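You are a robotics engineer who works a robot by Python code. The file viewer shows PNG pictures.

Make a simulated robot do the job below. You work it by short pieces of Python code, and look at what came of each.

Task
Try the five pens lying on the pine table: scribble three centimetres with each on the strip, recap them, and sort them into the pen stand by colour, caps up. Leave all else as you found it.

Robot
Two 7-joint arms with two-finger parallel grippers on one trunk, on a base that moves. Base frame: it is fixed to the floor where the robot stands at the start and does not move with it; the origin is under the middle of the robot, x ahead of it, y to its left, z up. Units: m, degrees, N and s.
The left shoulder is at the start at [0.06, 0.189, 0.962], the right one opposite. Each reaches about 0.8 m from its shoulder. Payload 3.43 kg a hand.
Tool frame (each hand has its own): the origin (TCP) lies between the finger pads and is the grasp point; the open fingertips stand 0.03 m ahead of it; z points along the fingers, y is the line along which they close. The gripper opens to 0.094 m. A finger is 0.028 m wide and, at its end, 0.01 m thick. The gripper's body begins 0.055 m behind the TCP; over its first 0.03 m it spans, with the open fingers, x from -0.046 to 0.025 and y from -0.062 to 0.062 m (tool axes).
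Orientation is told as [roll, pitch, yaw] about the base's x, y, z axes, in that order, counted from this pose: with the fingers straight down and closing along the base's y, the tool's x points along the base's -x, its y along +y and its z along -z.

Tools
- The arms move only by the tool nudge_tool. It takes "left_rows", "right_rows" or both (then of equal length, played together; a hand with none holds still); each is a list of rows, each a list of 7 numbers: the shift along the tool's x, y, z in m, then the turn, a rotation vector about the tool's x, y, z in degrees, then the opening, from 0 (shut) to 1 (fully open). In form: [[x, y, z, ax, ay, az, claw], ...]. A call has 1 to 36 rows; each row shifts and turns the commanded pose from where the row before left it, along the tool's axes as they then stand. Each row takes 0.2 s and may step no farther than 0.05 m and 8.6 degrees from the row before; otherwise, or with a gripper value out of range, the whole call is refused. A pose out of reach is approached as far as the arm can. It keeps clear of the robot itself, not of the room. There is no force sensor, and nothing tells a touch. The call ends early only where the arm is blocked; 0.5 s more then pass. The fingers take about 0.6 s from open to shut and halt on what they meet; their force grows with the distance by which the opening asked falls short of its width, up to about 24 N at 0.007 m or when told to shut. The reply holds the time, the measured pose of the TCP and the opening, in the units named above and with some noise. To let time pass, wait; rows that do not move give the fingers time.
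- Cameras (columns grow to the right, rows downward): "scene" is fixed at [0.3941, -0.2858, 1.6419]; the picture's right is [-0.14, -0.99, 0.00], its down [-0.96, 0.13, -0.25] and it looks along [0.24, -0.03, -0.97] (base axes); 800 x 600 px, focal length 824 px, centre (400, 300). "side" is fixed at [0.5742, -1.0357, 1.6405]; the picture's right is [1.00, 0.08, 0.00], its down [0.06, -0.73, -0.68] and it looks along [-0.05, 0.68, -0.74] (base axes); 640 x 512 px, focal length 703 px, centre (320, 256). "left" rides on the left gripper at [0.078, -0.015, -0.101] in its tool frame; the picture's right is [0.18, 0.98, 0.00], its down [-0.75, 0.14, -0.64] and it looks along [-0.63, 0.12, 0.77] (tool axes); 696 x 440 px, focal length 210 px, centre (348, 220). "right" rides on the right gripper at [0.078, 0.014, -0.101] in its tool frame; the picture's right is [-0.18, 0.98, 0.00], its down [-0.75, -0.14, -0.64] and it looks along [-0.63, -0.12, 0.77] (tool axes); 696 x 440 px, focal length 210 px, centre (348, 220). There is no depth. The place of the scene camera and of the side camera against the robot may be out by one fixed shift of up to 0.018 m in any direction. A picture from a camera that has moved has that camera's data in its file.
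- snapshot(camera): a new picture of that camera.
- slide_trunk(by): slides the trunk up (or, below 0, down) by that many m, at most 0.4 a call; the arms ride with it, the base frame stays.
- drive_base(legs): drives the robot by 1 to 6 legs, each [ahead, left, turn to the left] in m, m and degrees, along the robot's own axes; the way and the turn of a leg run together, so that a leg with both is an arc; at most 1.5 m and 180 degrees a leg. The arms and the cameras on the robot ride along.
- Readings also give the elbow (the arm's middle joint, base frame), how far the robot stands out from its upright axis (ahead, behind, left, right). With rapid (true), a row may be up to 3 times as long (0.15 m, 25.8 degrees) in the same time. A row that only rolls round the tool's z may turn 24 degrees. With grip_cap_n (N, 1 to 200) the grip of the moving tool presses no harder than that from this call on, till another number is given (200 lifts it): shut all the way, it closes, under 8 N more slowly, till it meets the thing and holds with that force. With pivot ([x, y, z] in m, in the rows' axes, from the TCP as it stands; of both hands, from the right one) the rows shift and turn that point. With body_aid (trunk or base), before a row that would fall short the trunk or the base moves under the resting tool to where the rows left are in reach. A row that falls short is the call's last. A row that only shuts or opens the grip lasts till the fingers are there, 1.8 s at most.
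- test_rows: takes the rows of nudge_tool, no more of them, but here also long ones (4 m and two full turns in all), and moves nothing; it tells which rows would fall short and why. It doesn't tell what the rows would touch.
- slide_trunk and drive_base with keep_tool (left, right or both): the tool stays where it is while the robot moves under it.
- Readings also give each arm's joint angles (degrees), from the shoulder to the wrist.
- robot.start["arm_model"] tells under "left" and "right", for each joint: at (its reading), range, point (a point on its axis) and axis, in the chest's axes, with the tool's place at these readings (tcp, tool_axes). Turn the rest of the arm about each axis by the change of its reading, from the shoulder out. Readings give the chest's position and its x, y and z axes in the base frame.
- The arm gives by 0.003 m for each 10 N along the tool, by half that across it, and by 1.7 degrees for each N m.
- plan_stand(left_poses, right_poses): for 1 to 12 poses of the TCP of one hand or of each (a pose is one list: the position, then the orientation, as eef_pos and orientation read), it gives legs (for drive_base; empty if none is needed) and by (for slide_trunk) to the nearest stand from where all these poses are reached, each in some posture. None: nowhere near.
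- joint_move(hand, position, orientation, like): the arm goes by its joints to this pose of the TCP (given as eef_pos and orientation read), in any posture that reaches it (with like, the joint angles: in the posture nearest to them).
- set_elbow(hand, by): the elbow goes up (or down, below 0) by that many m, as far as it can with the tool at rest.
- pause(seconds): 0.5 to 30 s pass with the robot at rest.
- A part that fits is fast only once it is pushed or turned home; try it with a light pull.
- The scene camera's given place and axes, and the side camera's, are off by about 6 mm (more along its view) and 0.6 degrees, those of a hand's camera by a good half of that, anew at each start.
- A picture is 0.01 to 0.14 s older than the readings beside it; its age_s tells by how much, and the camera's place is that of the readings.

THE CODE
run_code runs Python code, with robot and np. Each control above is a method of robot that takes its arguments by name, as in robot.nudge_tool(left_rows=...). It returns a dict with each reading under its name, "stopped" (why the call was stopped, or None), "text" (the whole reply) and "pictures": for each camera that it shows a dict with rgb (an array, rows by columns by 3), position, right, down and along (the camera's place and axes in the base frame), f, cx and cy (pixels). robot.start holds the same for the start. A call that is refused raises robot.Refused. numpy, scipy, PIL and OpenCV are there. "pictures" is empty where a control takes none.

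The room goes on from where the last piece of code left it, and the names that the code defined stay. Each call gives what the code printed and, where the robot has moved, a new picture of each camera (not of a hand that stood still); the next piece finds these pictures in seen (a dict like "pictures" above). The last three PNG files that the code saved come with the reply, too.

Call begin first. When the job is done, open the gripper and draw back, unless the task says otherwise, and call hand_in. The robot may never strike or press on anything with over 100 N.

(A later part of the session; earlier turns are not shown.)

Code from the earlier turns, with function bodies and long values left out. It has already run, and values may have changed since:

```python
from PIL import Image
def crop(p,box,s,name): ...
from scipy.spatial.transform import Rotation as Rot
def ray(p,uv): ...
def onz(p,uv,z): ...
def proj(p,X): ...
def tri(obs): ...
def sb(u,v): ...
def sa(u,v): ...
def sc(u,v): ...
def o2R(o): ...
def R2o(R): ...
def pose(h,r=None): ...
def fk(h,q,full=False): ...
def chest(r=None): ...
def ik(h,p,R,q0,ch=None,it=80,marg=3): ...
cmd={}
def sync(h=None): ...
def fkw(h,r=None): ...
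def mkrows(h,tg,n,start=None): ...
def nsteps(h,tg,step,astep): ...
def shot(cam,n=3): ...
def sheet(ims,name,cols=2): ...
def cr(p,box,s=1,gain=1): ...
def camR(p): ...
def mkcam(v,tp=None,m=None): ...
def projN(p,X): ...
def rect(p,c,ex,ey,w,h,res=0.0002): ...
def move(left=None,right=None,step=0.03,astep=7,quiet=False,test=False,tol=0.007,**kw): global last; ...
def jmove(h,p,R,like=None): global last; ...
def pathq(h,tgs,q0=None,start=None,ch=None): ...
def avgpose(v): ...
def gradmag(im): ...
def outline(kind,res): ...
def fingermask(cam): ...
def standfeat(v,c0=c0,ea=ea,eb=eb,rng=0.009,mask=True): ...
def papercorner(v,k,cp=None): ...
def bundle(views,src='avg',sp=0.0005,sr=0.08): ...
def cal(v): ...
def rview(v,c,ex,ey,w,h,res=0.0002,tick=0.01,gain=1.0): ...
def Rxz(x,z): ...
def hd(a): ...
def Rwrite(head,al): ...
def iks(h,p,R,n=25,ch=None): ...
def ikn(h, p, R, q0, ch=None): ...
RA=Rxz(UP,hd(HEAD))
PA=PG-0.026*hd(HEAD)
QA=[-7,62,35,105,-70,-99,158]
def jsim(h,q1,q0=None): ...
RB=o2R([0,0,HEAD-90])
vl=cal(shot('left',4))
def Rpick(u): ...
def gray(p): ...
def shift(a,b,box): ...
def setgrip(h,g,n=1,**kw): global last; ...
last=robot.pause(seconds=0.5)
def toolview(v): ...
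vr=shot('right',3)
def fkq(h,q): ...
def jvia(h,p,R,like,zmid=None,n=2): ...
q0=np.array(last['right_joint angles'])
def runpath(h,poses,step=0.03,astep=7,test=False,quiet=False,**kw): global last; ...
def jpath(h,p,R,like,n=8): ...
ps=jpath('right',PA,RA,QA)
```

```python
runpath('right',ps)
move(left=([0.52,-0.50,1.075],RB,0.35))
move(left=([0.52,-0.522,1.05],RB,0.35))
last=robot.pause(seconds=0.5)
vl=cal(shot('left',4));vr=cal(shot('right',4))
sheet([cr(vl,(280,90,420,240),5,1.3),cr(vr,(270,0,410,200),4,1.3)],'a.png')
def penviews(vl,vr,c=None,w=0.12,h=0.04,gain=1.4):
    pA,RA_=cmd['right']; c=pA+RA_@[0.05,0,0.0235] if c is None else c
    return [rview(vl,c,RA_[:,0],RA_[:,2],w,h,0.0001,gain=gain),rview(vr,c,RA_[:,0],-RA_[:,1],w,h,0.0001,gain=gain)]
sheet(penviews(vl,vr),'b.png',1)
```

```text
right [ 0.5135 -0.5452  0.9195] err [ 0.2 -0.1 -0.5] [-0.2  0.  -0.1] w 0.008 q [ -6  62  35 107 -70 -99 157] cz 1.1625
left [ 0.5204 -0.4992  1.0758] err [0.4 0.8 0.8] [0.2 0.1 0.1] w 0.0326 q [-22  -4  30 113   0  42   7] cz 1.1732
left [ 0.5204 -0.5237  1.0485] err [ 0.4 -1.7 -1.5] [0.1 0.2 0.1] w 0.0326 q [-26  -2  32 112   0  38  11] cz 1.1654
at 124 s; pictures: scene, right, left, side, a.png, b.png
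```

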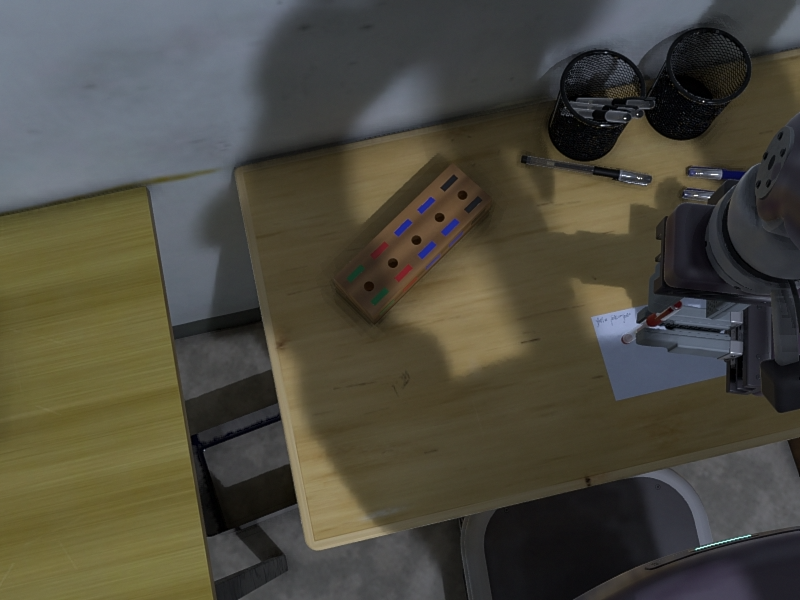

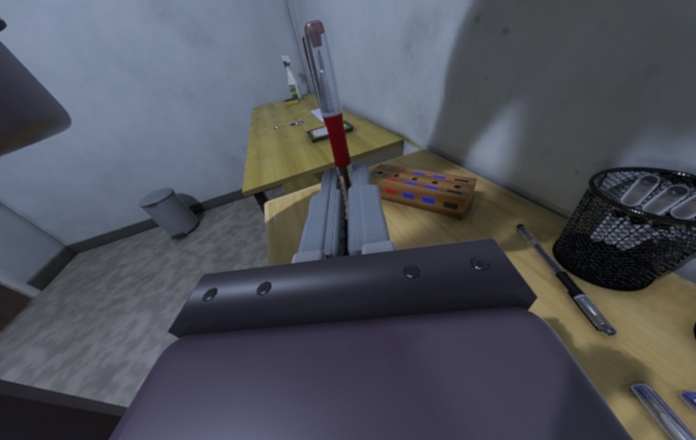

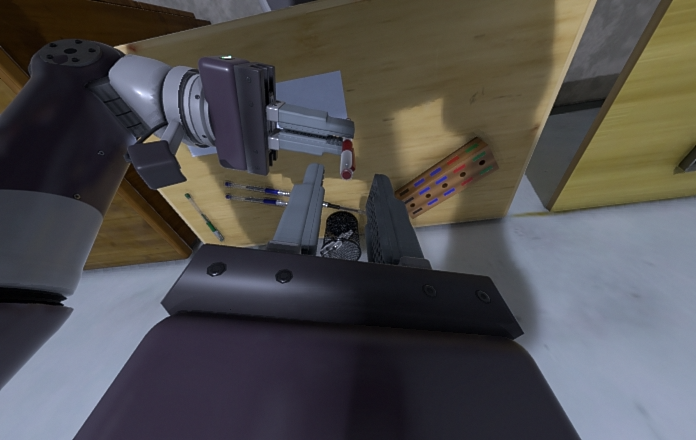

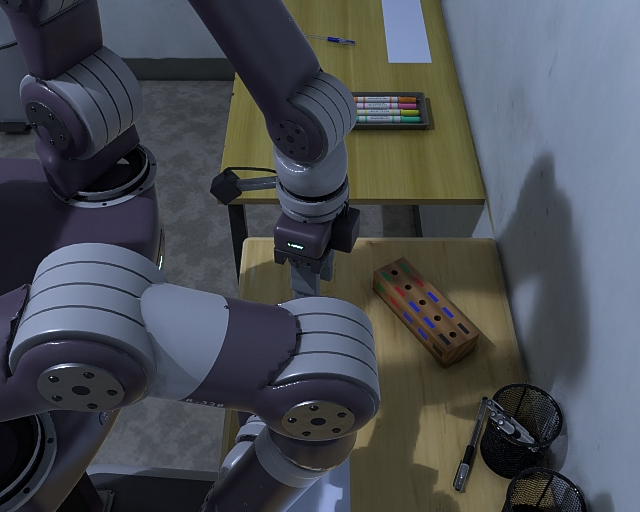

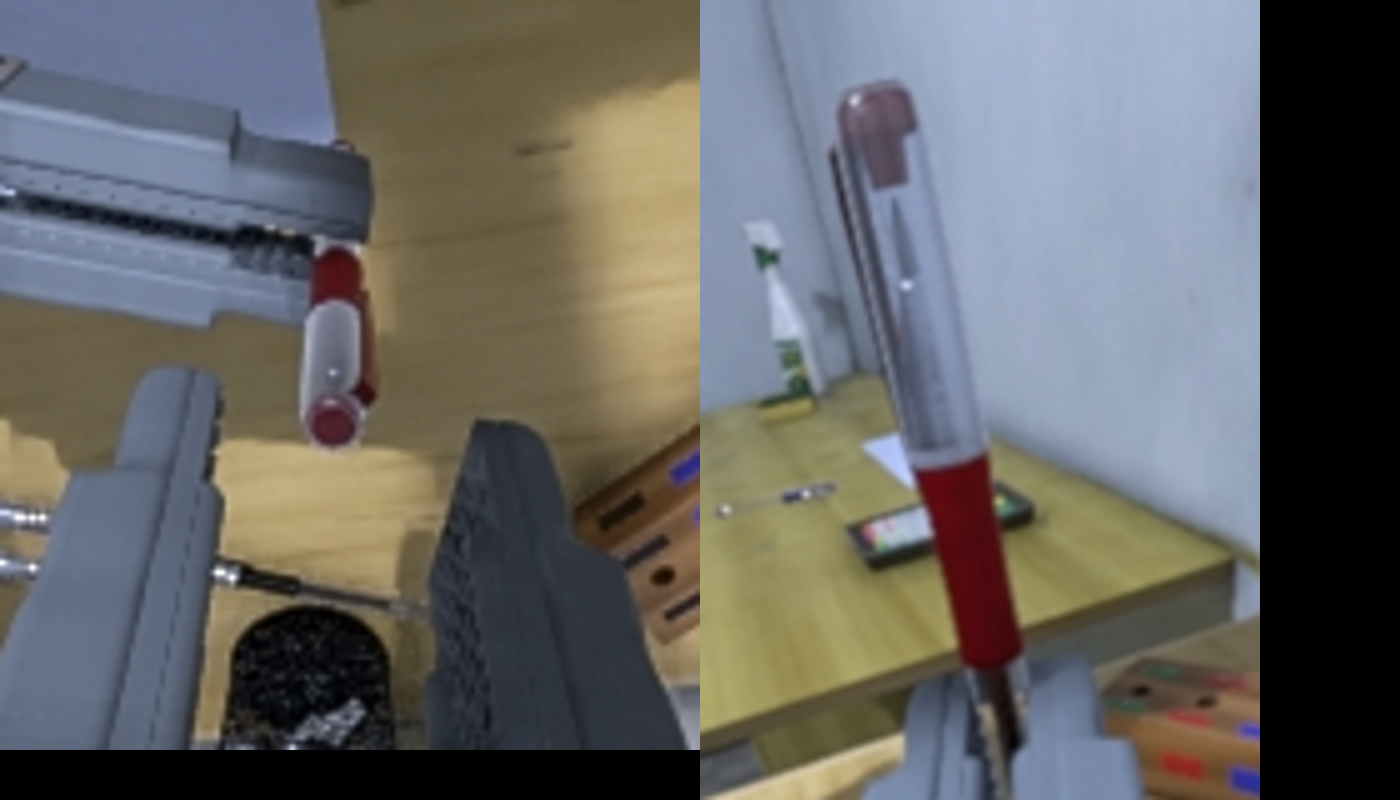

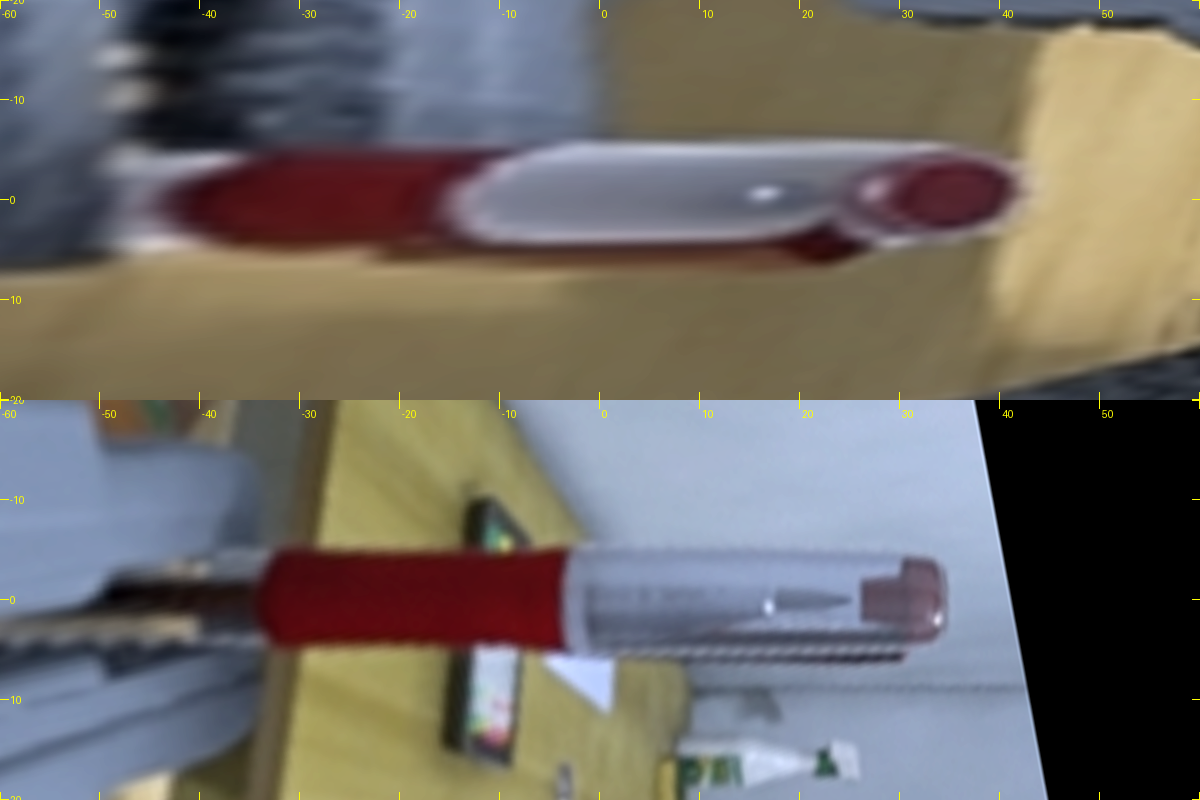

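```python
YB=-52.7; RB=o2R([0,0,YB])
capxy=(PA+RA@[0.07,0,0.0227])[:2]; print(capxy)
move(left=([*capxy,1.05],RB,0.25))
move(left=([*capxy,1.009],RB,0.25),step=0.01)
last=robot.pause(seconds=0.5)
def look2(name='b.png',n=4,zc=0.04,xc=0.05):
    global vl,vr
    vl=shot('left',n);vr=shot('right',n)
    a=rview(toolview(vl),[0,0,zc],[0,0,-1],[0,1,0],0.12,0.04,0.0001,gain=1.4)
    b=rview(toolview(vr),[xc,0,0.0235],[1,0,0],[0,-1,0],0.12,0.04,0.0001,gain=1.3)
    c=Image.new('RGB',(1200,500)); c.paste(cr(vl,(290,120,410,220),5,1.3),(0,0)); c.paste(cr(vr,(240,10,420,160),10/3,1.3),(600,0))
    o=Image.new('RGB',(1200,1300)); o.paste(a,(0,0));o.paste(b,(0,400));o.paste(c,(0,800)); o.save(name)
look2()
```

```text
[ 0.5191 -0.5232]
left [ 0.5207 -0.5228  1.0502] err [1.6 0.4 0.2] [-0.1  0.1  0.1] w 0.0237 q [-26  -2  31 111   0  39 -27] cz 1.1654
left [ 0.5206 -0.5216  1.009 ] err [1.5 1.6 0. ] [-0.1  0.1  0.1] w 0.0237 q [-26   2  35 111   0  31 -27] cz 1.1654
at 128 s; pictures: scene, left, side, b.png
```

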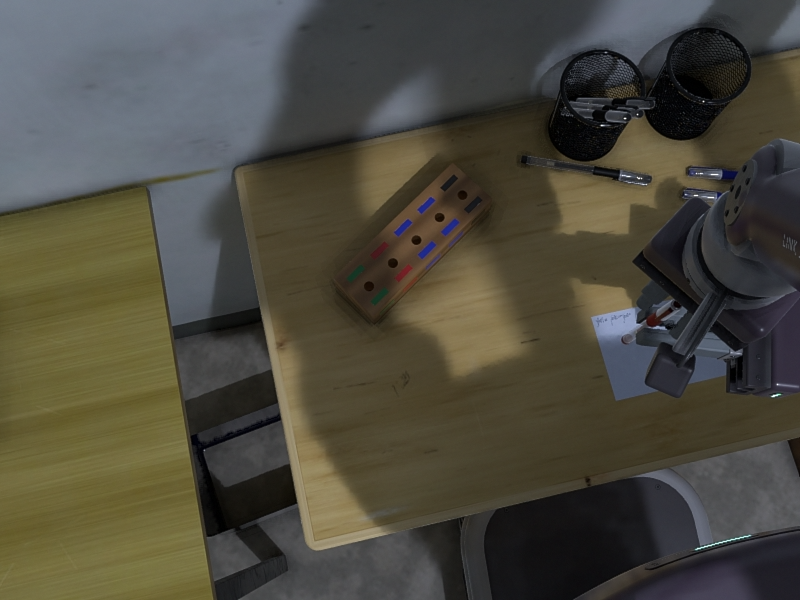

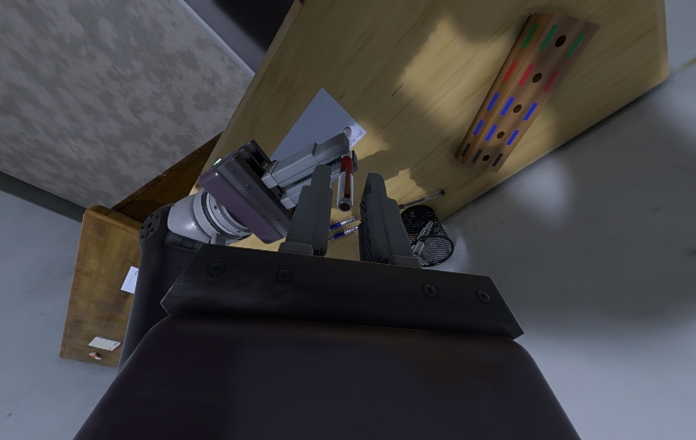

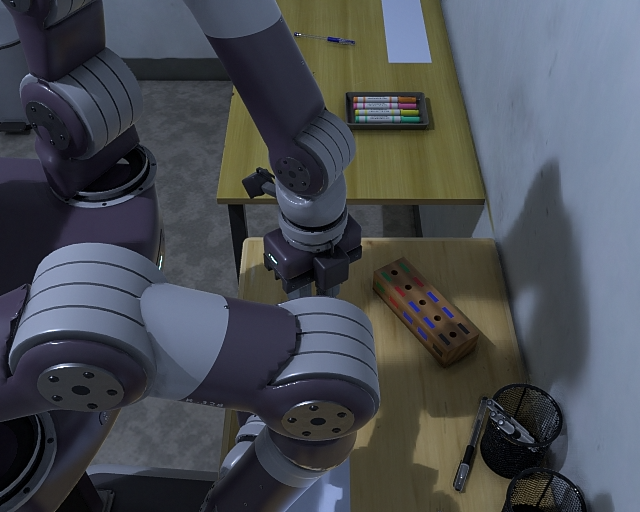

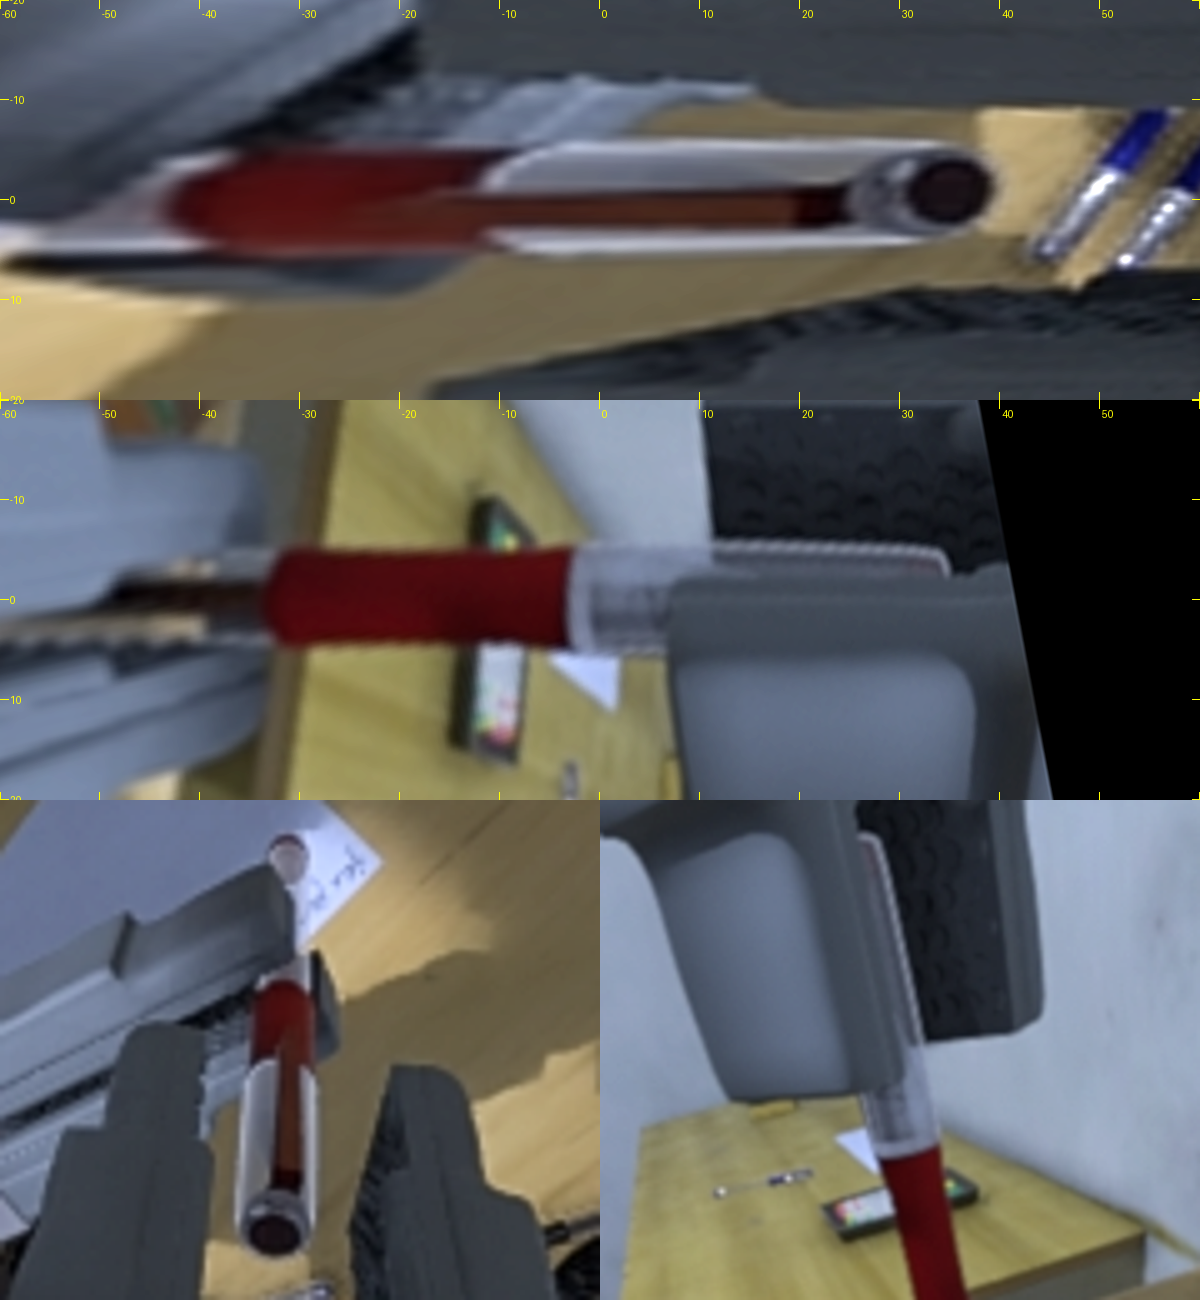

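```python
def rotabout(T,pt,rv_deg,shift=(0,0,0)):
    Q=Rot.from_rotvec(np.radians(rv_deg)).as_matrix(); return (np.array(pt)+Q@(T[0]-np.array(pt))+np.array(shift),Q@T[1])
pA,RA_=cmd['right']; pc_=pA+RA_@[0.072,0,0.023]
T=rotabout(cmd['right'],pc_,-1.2*RA_[:,1],0.0006*RB[:,1])
move(right=T); last=robot.pause(seconds=0.6)
look2()
```

```text
right [ 0.5134 -0.5454  0.9198] err [ 0.   0.8 -0.7] [0.  0.3 0.2] w 0.008 q [ -6  62  35 107 -70 -98 157] cz 1.1654
at 130 s; pictures: scene, right, side, b.png
```

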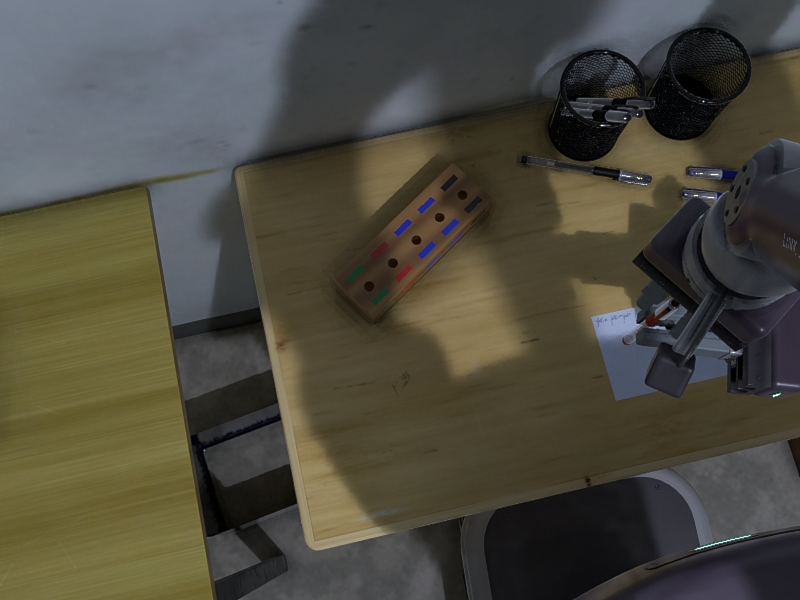

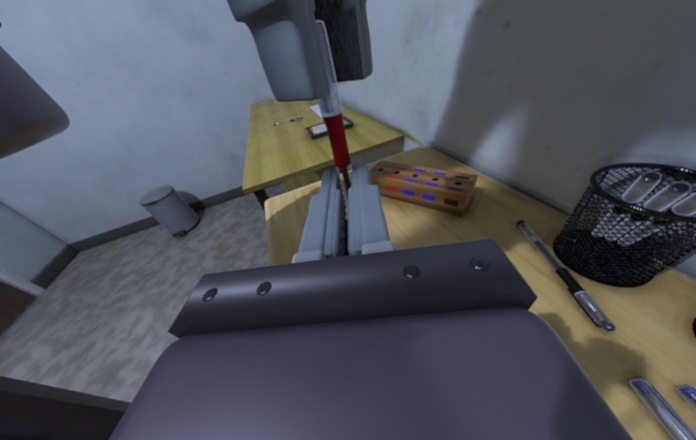

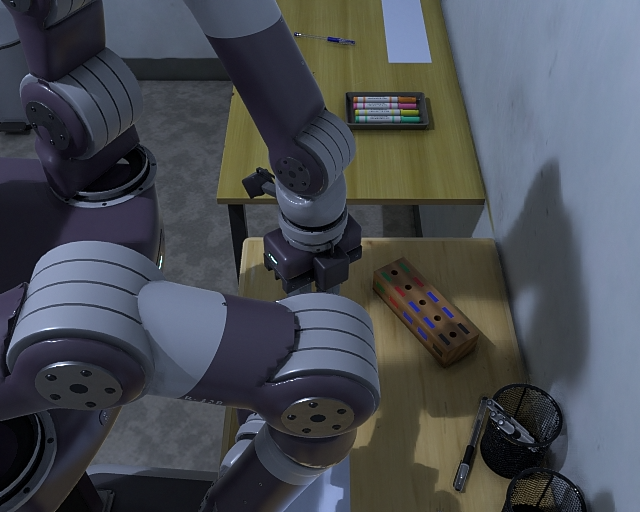

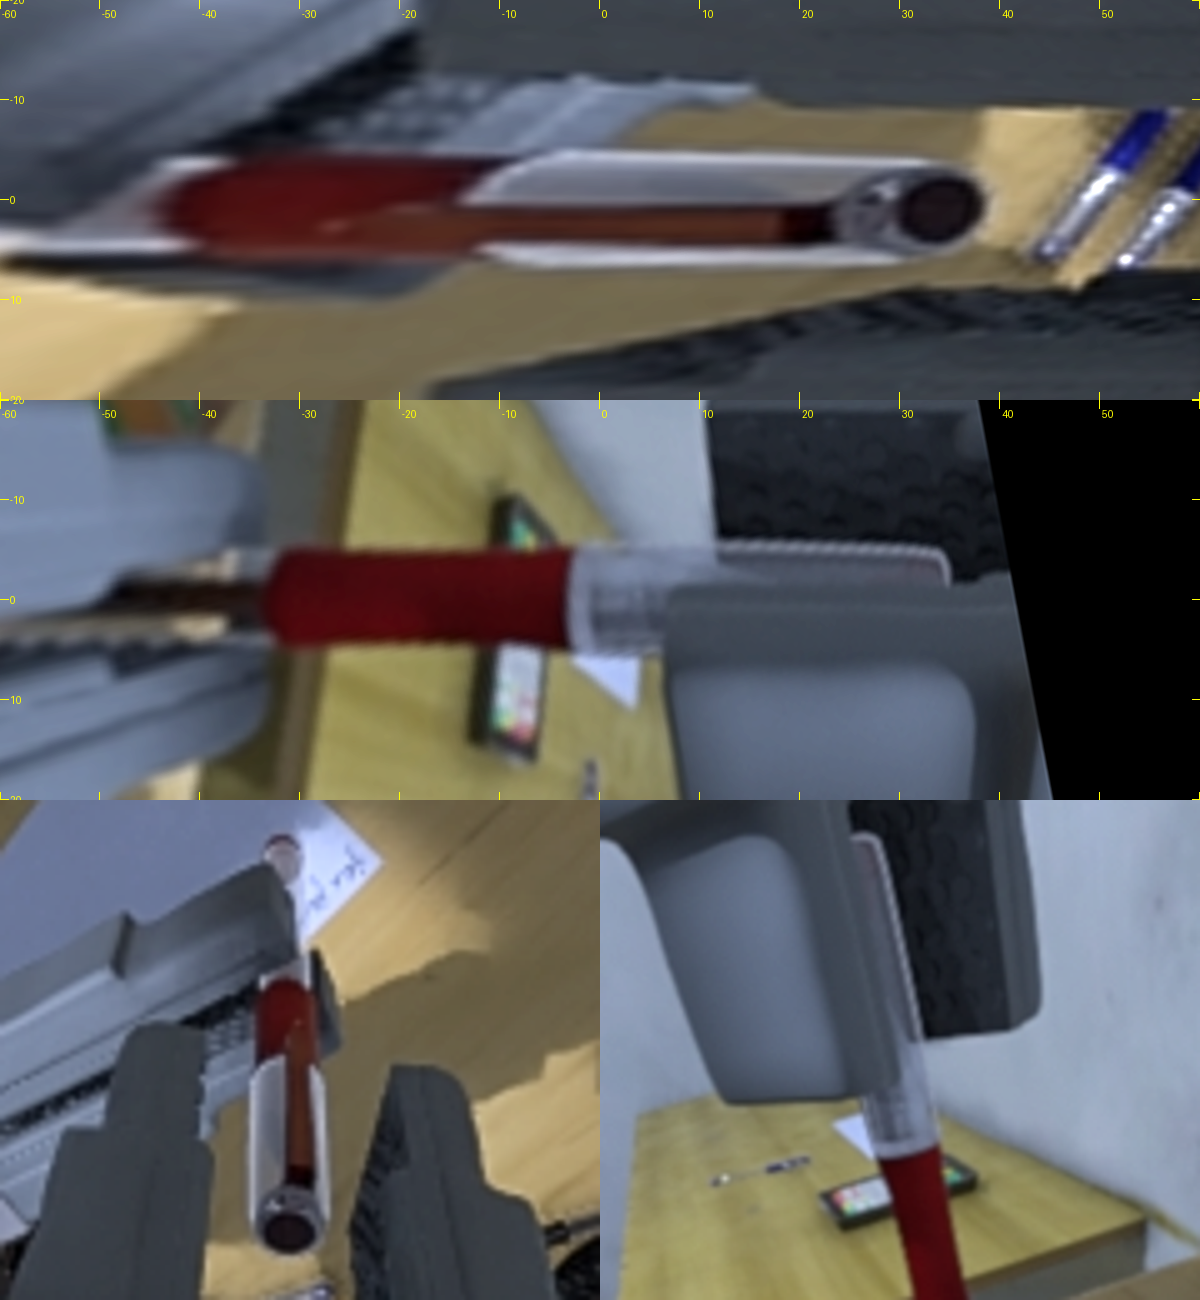

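```python
def tshift(h,d,**kw):
    p,R=cmd[h]; return move(**{h:(p+R@np.array(d,float),R)},**kw)
def wshift(h,d,**kw):
    p,R=cmd[h]; return move(**{h:(p+np.array(d,float),R)},**kw)
tshift('left',[0,0.0009,0]); robot.pause(seconds=0.5)
print(setgrip('left',0.15),setgrip('left',0.0,2)); last=robot.pause(seconds=0.6)
look2(); ref={'A':cmd['right'],'B':cmd['left'],'vl':vl,'vr':vr,'qA':last['right_joint angles'],'qB':last['left_joint angles']}
print(last['text'])
```

```text
left [ 0.5218 -0.5219  1.0099] err [1.9 0.7 0.9] [-0.1  0.1  0.1] w 0.0237 q [-26   3  35 111   0  31 -27] cz 1.1654
0.0138 0.0096
time: 132.7
left_eef_pos: [0.5218, -0.5218, 1.0095]
left_orientation: [-0.2, 0.1, -52.6]
left_grip_width: 0.0096
left_joint angles: [-25.9, 2.7, 35.3, 110.9, 0.3, 31.2, -27.0]
left_elbow: [0.3669, -0.4499, 1.4298]
right_eef_pos: [0.5139, -0.5463, 0.9204]
right_orientation: [-12.6, 88.8, -117.5]
right_grip_width: 0.0079
right_joint angles: [-6.5, 62.2, 35.1, 107.4, -69.9, -97.6, 157.2]
right_elbow: [0.5409, -0.7345, 1.1855]
trunk travel left (down, up): [-0.739, 0.251]
robot x, y, heading: [0.1911, -0.581, -0.3]
stands out: [0.419, 0.23, 0.276, 0.261]
chest position: [0.1901, -0.5794, 1.1654]
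chest axes: [[1.0, 0.0002, -0.0013], [-0.0002, 1.0, 0.0001], [0.0013, -0.0001, 1.0]]
at 133 s; pictures: scene, left, side, b.png
```

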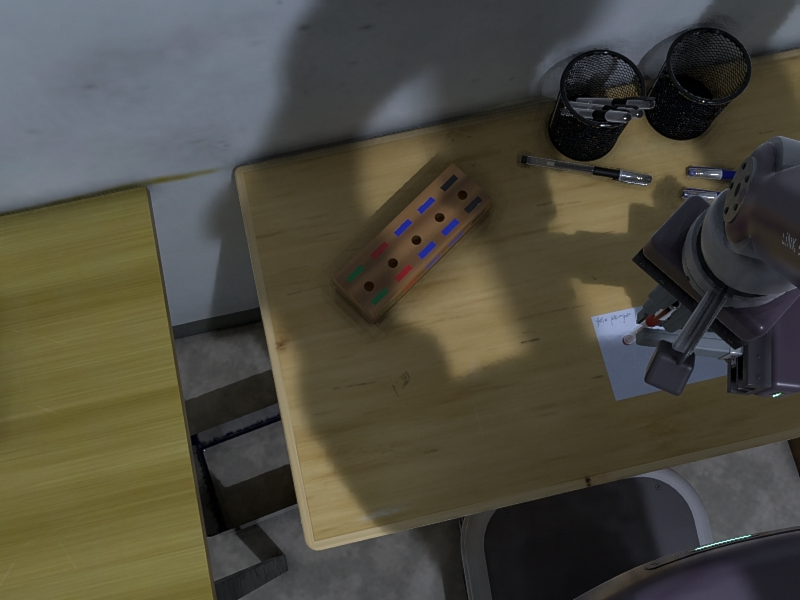

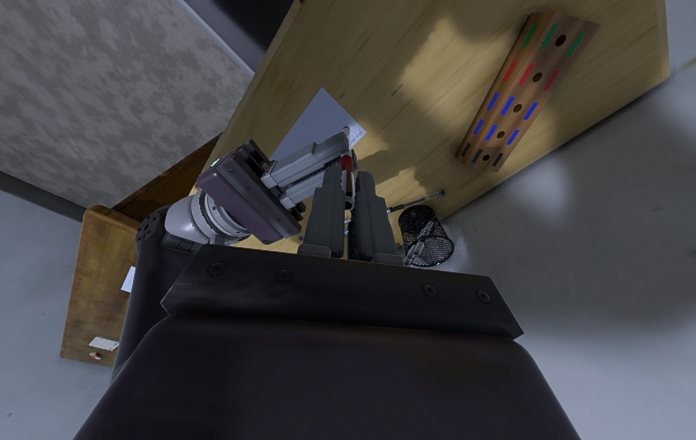

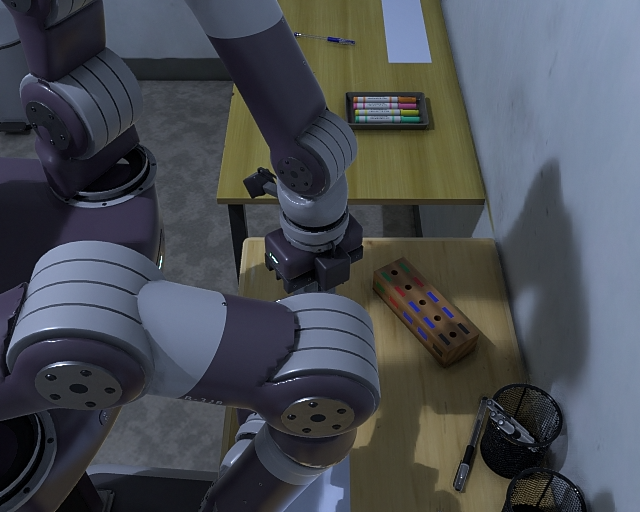

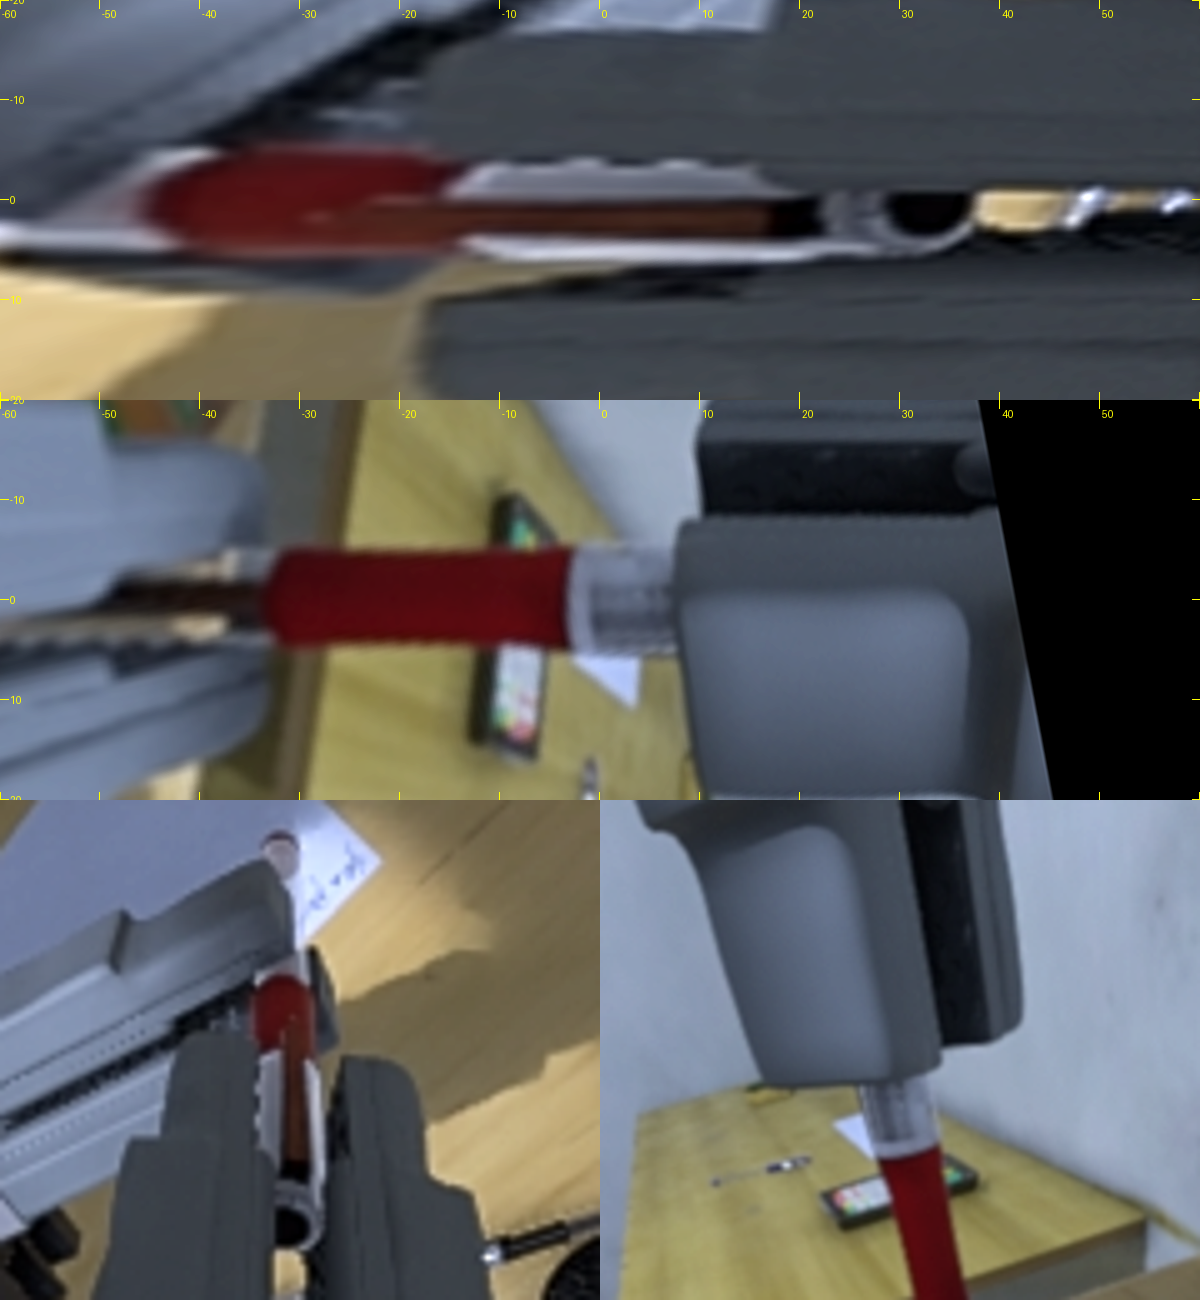

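```python
ims=[]
for dz in [0.0015,0.003,0.0045,0.006,0.008]:
    move(left=(ref['B'][0]+[0,0,dz],ref['B'][1]),quiet=True); last=robot.pause(seconds=0.5)
    print(dz,pose('left')[0],pose('right')[0],last['left_grip_width'],last['right_grip_width'])
    v=shot('right',2); ims.append(rview(toolview(v),[0.04,0,0.0235],[1,0,0],[0,-1,0],0.08,0.02,0.0001,gain=1.3))
sheet([rview(toolview(ref['vr']),[0.04,0,0.0235],[1,0,0],[0,-1,0],0.08,0.02,0.0001,gain=1.3)]+ims,'a.png',1)
```

```text
0.0015 [ 0.5217 -0.5218  1.0101] [ 0.514  -0.5462  0.9209] 0.0096 0.0079
0.003 [ 0.5212 -0.522   1.0108] [ 0.5139 -0.5466  0.921 ] 0.0096 0.0079
0.0045 [ 0.5212 -0.522   1.0112] [ 0.514  -0.5466  0.9213] 0.0096 0.0079
0.006 [ 0.5214 -0.5224  1.0162] [ 0.5133 -0.5461  0.9202] 0.0096 0.0081
0.008 [ 0.5205 -0.5228  1.0186] [ 0.5133 -0.5461  0.9203] 0.0096 0.0081
at 137 s; pictures: scene, left, side, a.png
```

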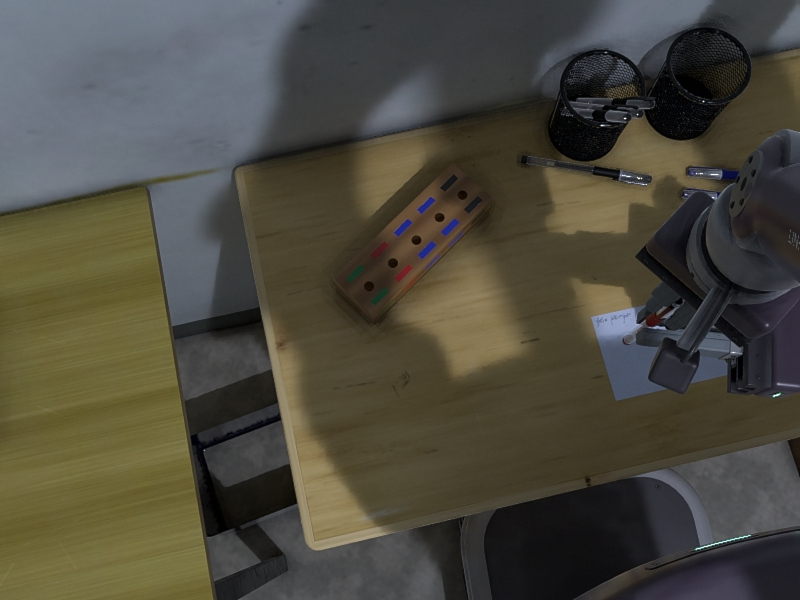

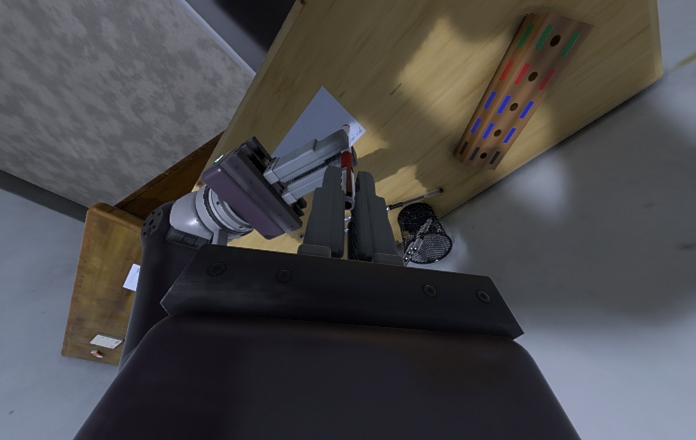

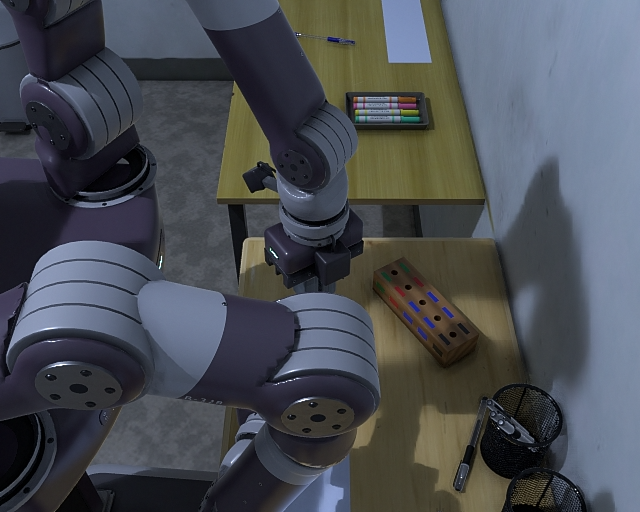

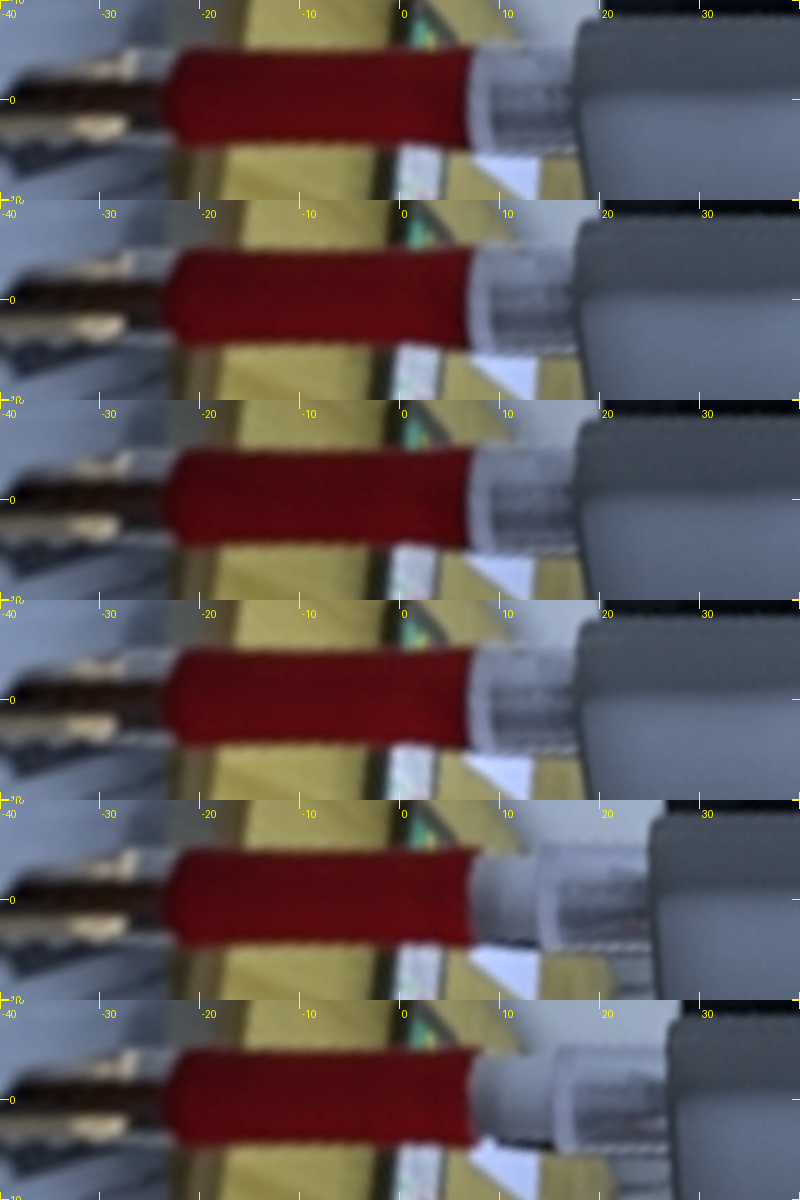

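```python
move(left=(ref['B'][0]+[0,0,0.033],ref['B'][1]),step=0.005); last=robot.pause(seconds=0.5)
look2(zc=0.06,xc=0.05); ref['vl_up']=vl; ref['vr_up']=vr
```

```text
left [ 0.5199 -0.5213  1.0405] err [ 0.   1.3 -1.5] [-0.1  0.2  0.1] w 0.0096 q [-26  -1  32 112   0  37 -27] cz 1.1654
at 139 s; pictures: scene, left, side, b.png
```

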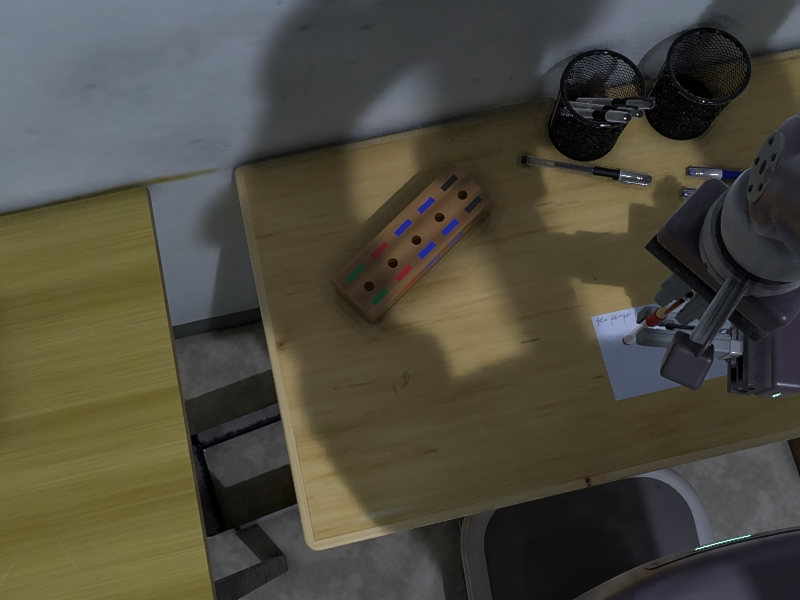

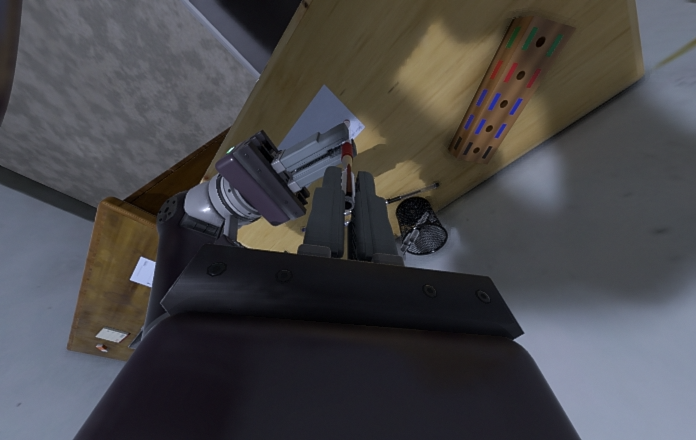

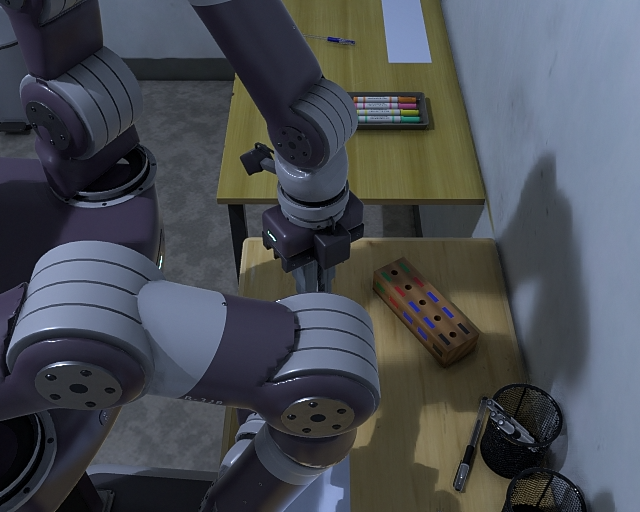

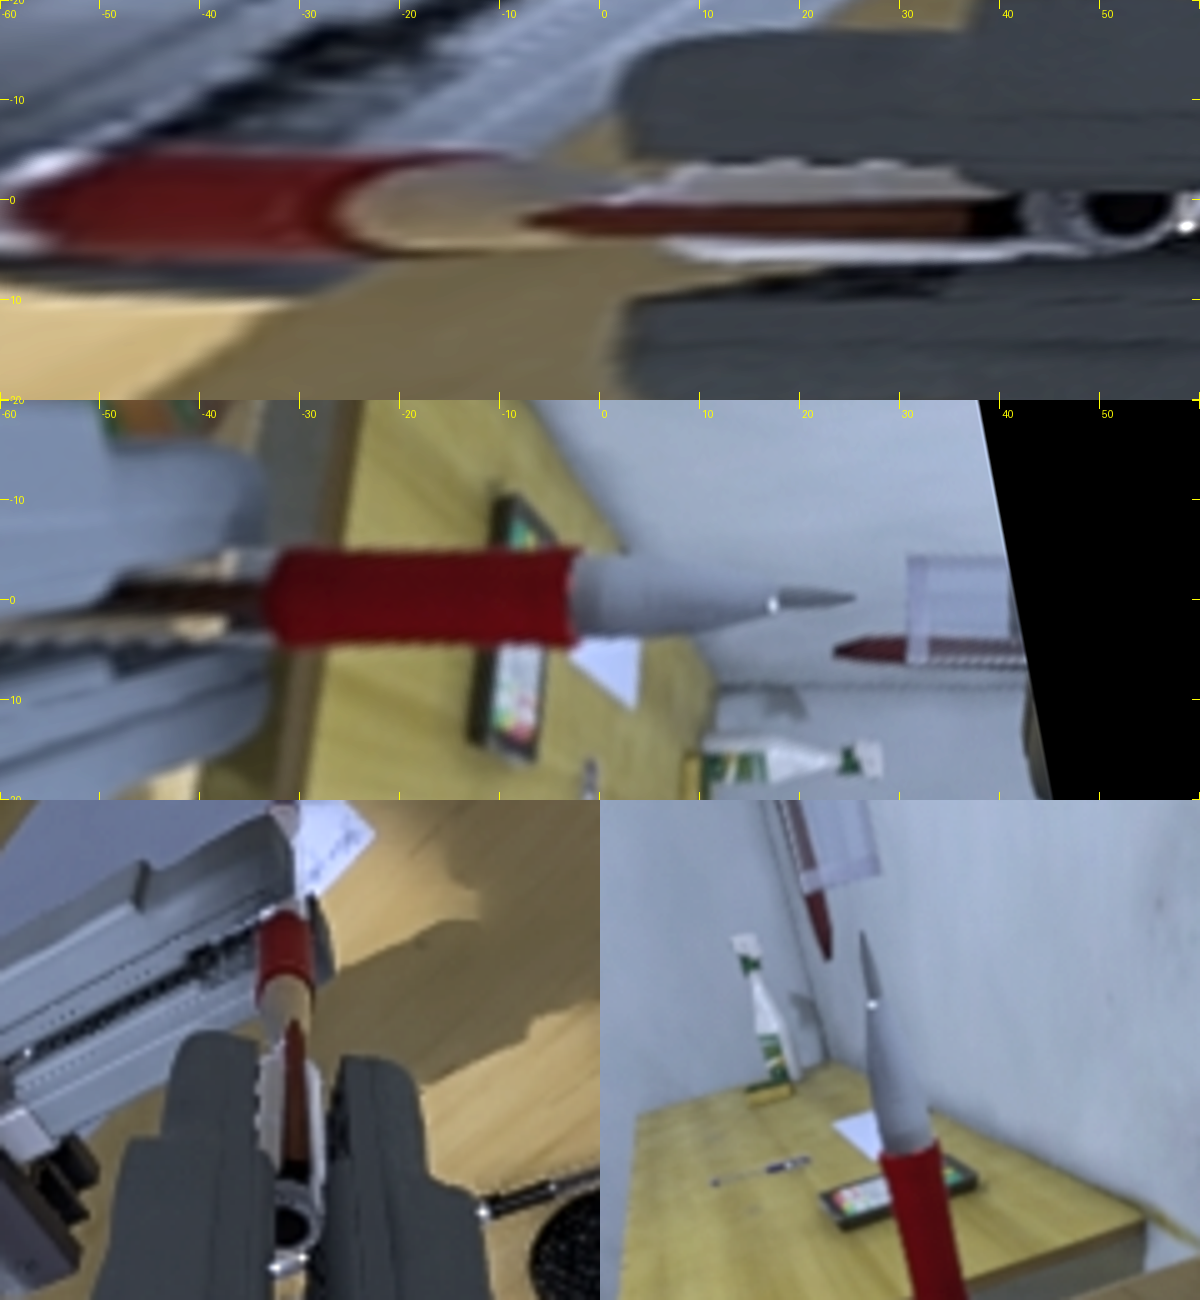

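```python
TIP=np.array([0.0757,0.0002,0.0225])
BW=(np.array([0.50,-0.33,1.05]),RB)
move(left=(ref['B'][0]+[0,0,0.055],RB),step=0.01)
move(left=BW)
WH=90; RW=Rwrite(WH,30)
def wpose(tip,R=None):
    R=RW if R is None else R
    return (np.array(tip,float)-R@TIP,R)
w0=np.array([0.505,-0.590,0.7463])
T=wpose(w0+[0,0,0.10])
ps=jpath('right',T[0],T[1],[-5,50,41,100,-81,-61,-8]); pathq('right',ps+[wpose(w0),wpose(w0+[0.04,0,0])])
for p,R in ps: print((p+R@TIP).round(3),(p+R@[0.115,0,-0.11]).round(3),(p+R@[0,0,-0.205]).round(3))
runpath('right',ps,test=True)
```

```text
left [ 0.5209 -0.5233  1.0645] err [ 1.  -0.7  0.5] [-0.1  0.2  0.1] w 0.0096 q [-26  -2  30 111   0  41 -27] cz 1.1654
left [ 0.5002 -0.3302  1.0503] err [ 0.2 -0.2  0.3] [-0.   0.2  0.1] w 0.0096 q [ 14  -8  33 121   0  34 -66] cz 1.1748
   [ 0.5123 -0.5494  0.9208] [ 79.  67. -23.] [ -4.  60.  37. 105. -73. -92. 137.] maxerr 0.0000 min|j6| 92
   [ 0.5113 -0.5526  0.9212] [ 80.  45. -17.] [ -3.  56.  39. 104. -75. -87. 116.] maxerr 0.0000 min|j6| 87
   [ 0.5103 -0.5557  0.9215] [ 78.  22. -12.] [ -3.  52.  41. 104. -77. -83.  96.] maxerr 0.0000 min|j6| 83
   [ 0.5093 -0.5589  0.9218] [76.  0. -6.] [ -2.  48.  44. 103. -79. -78.  76.] maxerr 0.0000 min|j6| 78
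   [ 0.5083 -0.5621  0.9221] [ 71. -21.   3.] [ -2.  43.  46. 102. -80. -74.  56.] maxerr 0.0000 min|j6| 74
   [ 0.5072 -0.5653  0.9225] [ 61. -41.  18.] [ -2.  39.  49. 101. -82. -69.  36.] maxerr 0.0000 min|j6| 69
   [ 0.5062 -0.5685  0.9228] [ 39. -56.  45.] [ -3.  34.  52. 101. -83. -65.  16.] maxerr 0.0000 min|j6| 65
   [ 0.5052 -0.5716  0.9231] [  0. -60.  90.] [ -4.  29.  55. 100. -84. -60.  -4.] maxerr 0.0000 min|j6| 60
   [ 0.5052 -0.5716  0.8231] [  0. -60.  90.] [ -4.  50.  57.  81. -81. -61. -10.] maxerr 0.0001 min|j6| 60
   [ 0.5452 -0.5716  0.8231] [  0. -60.  90.] [ -3.  53.  52.  77. -86. -60.  -2.] maxerr 0.0000 min|j6| 60
[ 0.49  -0.516  0.989] [ 0.448 -0.64   1.035] [ 0.469 -0.749  0.936]
[ 0.464 -0.515  0.972] [ 0.415 -0.636  1.016] [ 0.477 -0.753  0.948]
[ 0.445 -0.519  0.946] [ 0.392 -0.641  0.986] [ 0.484 -0.755  0.96 ]
[ 0.436 -0.53   0.917] [ 0.385 -0.654  0.95 ] [ 0.49  -0.757  0.972]
[ 0.439 -0.545  0.888] [ 0.394 -0.673  0.915] [ 0.496 -0.757  0.986]
[ 0.453 -0.562  0.865] [ 0.421 -0.694  0.888] [ 0.5   -0.755  0.999]
[ 0.477 -0.578  0.85 ] [ 0.459 -0.713  0.875] [ 0.503 -0.753  1.012]
[ 0.505 -0.59   0.846] [ 0.505 -0.724  0.879] [ 0.505 -0.749  1.026]
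every row is in reach
at 142 s; pictures: scene, left, side
```

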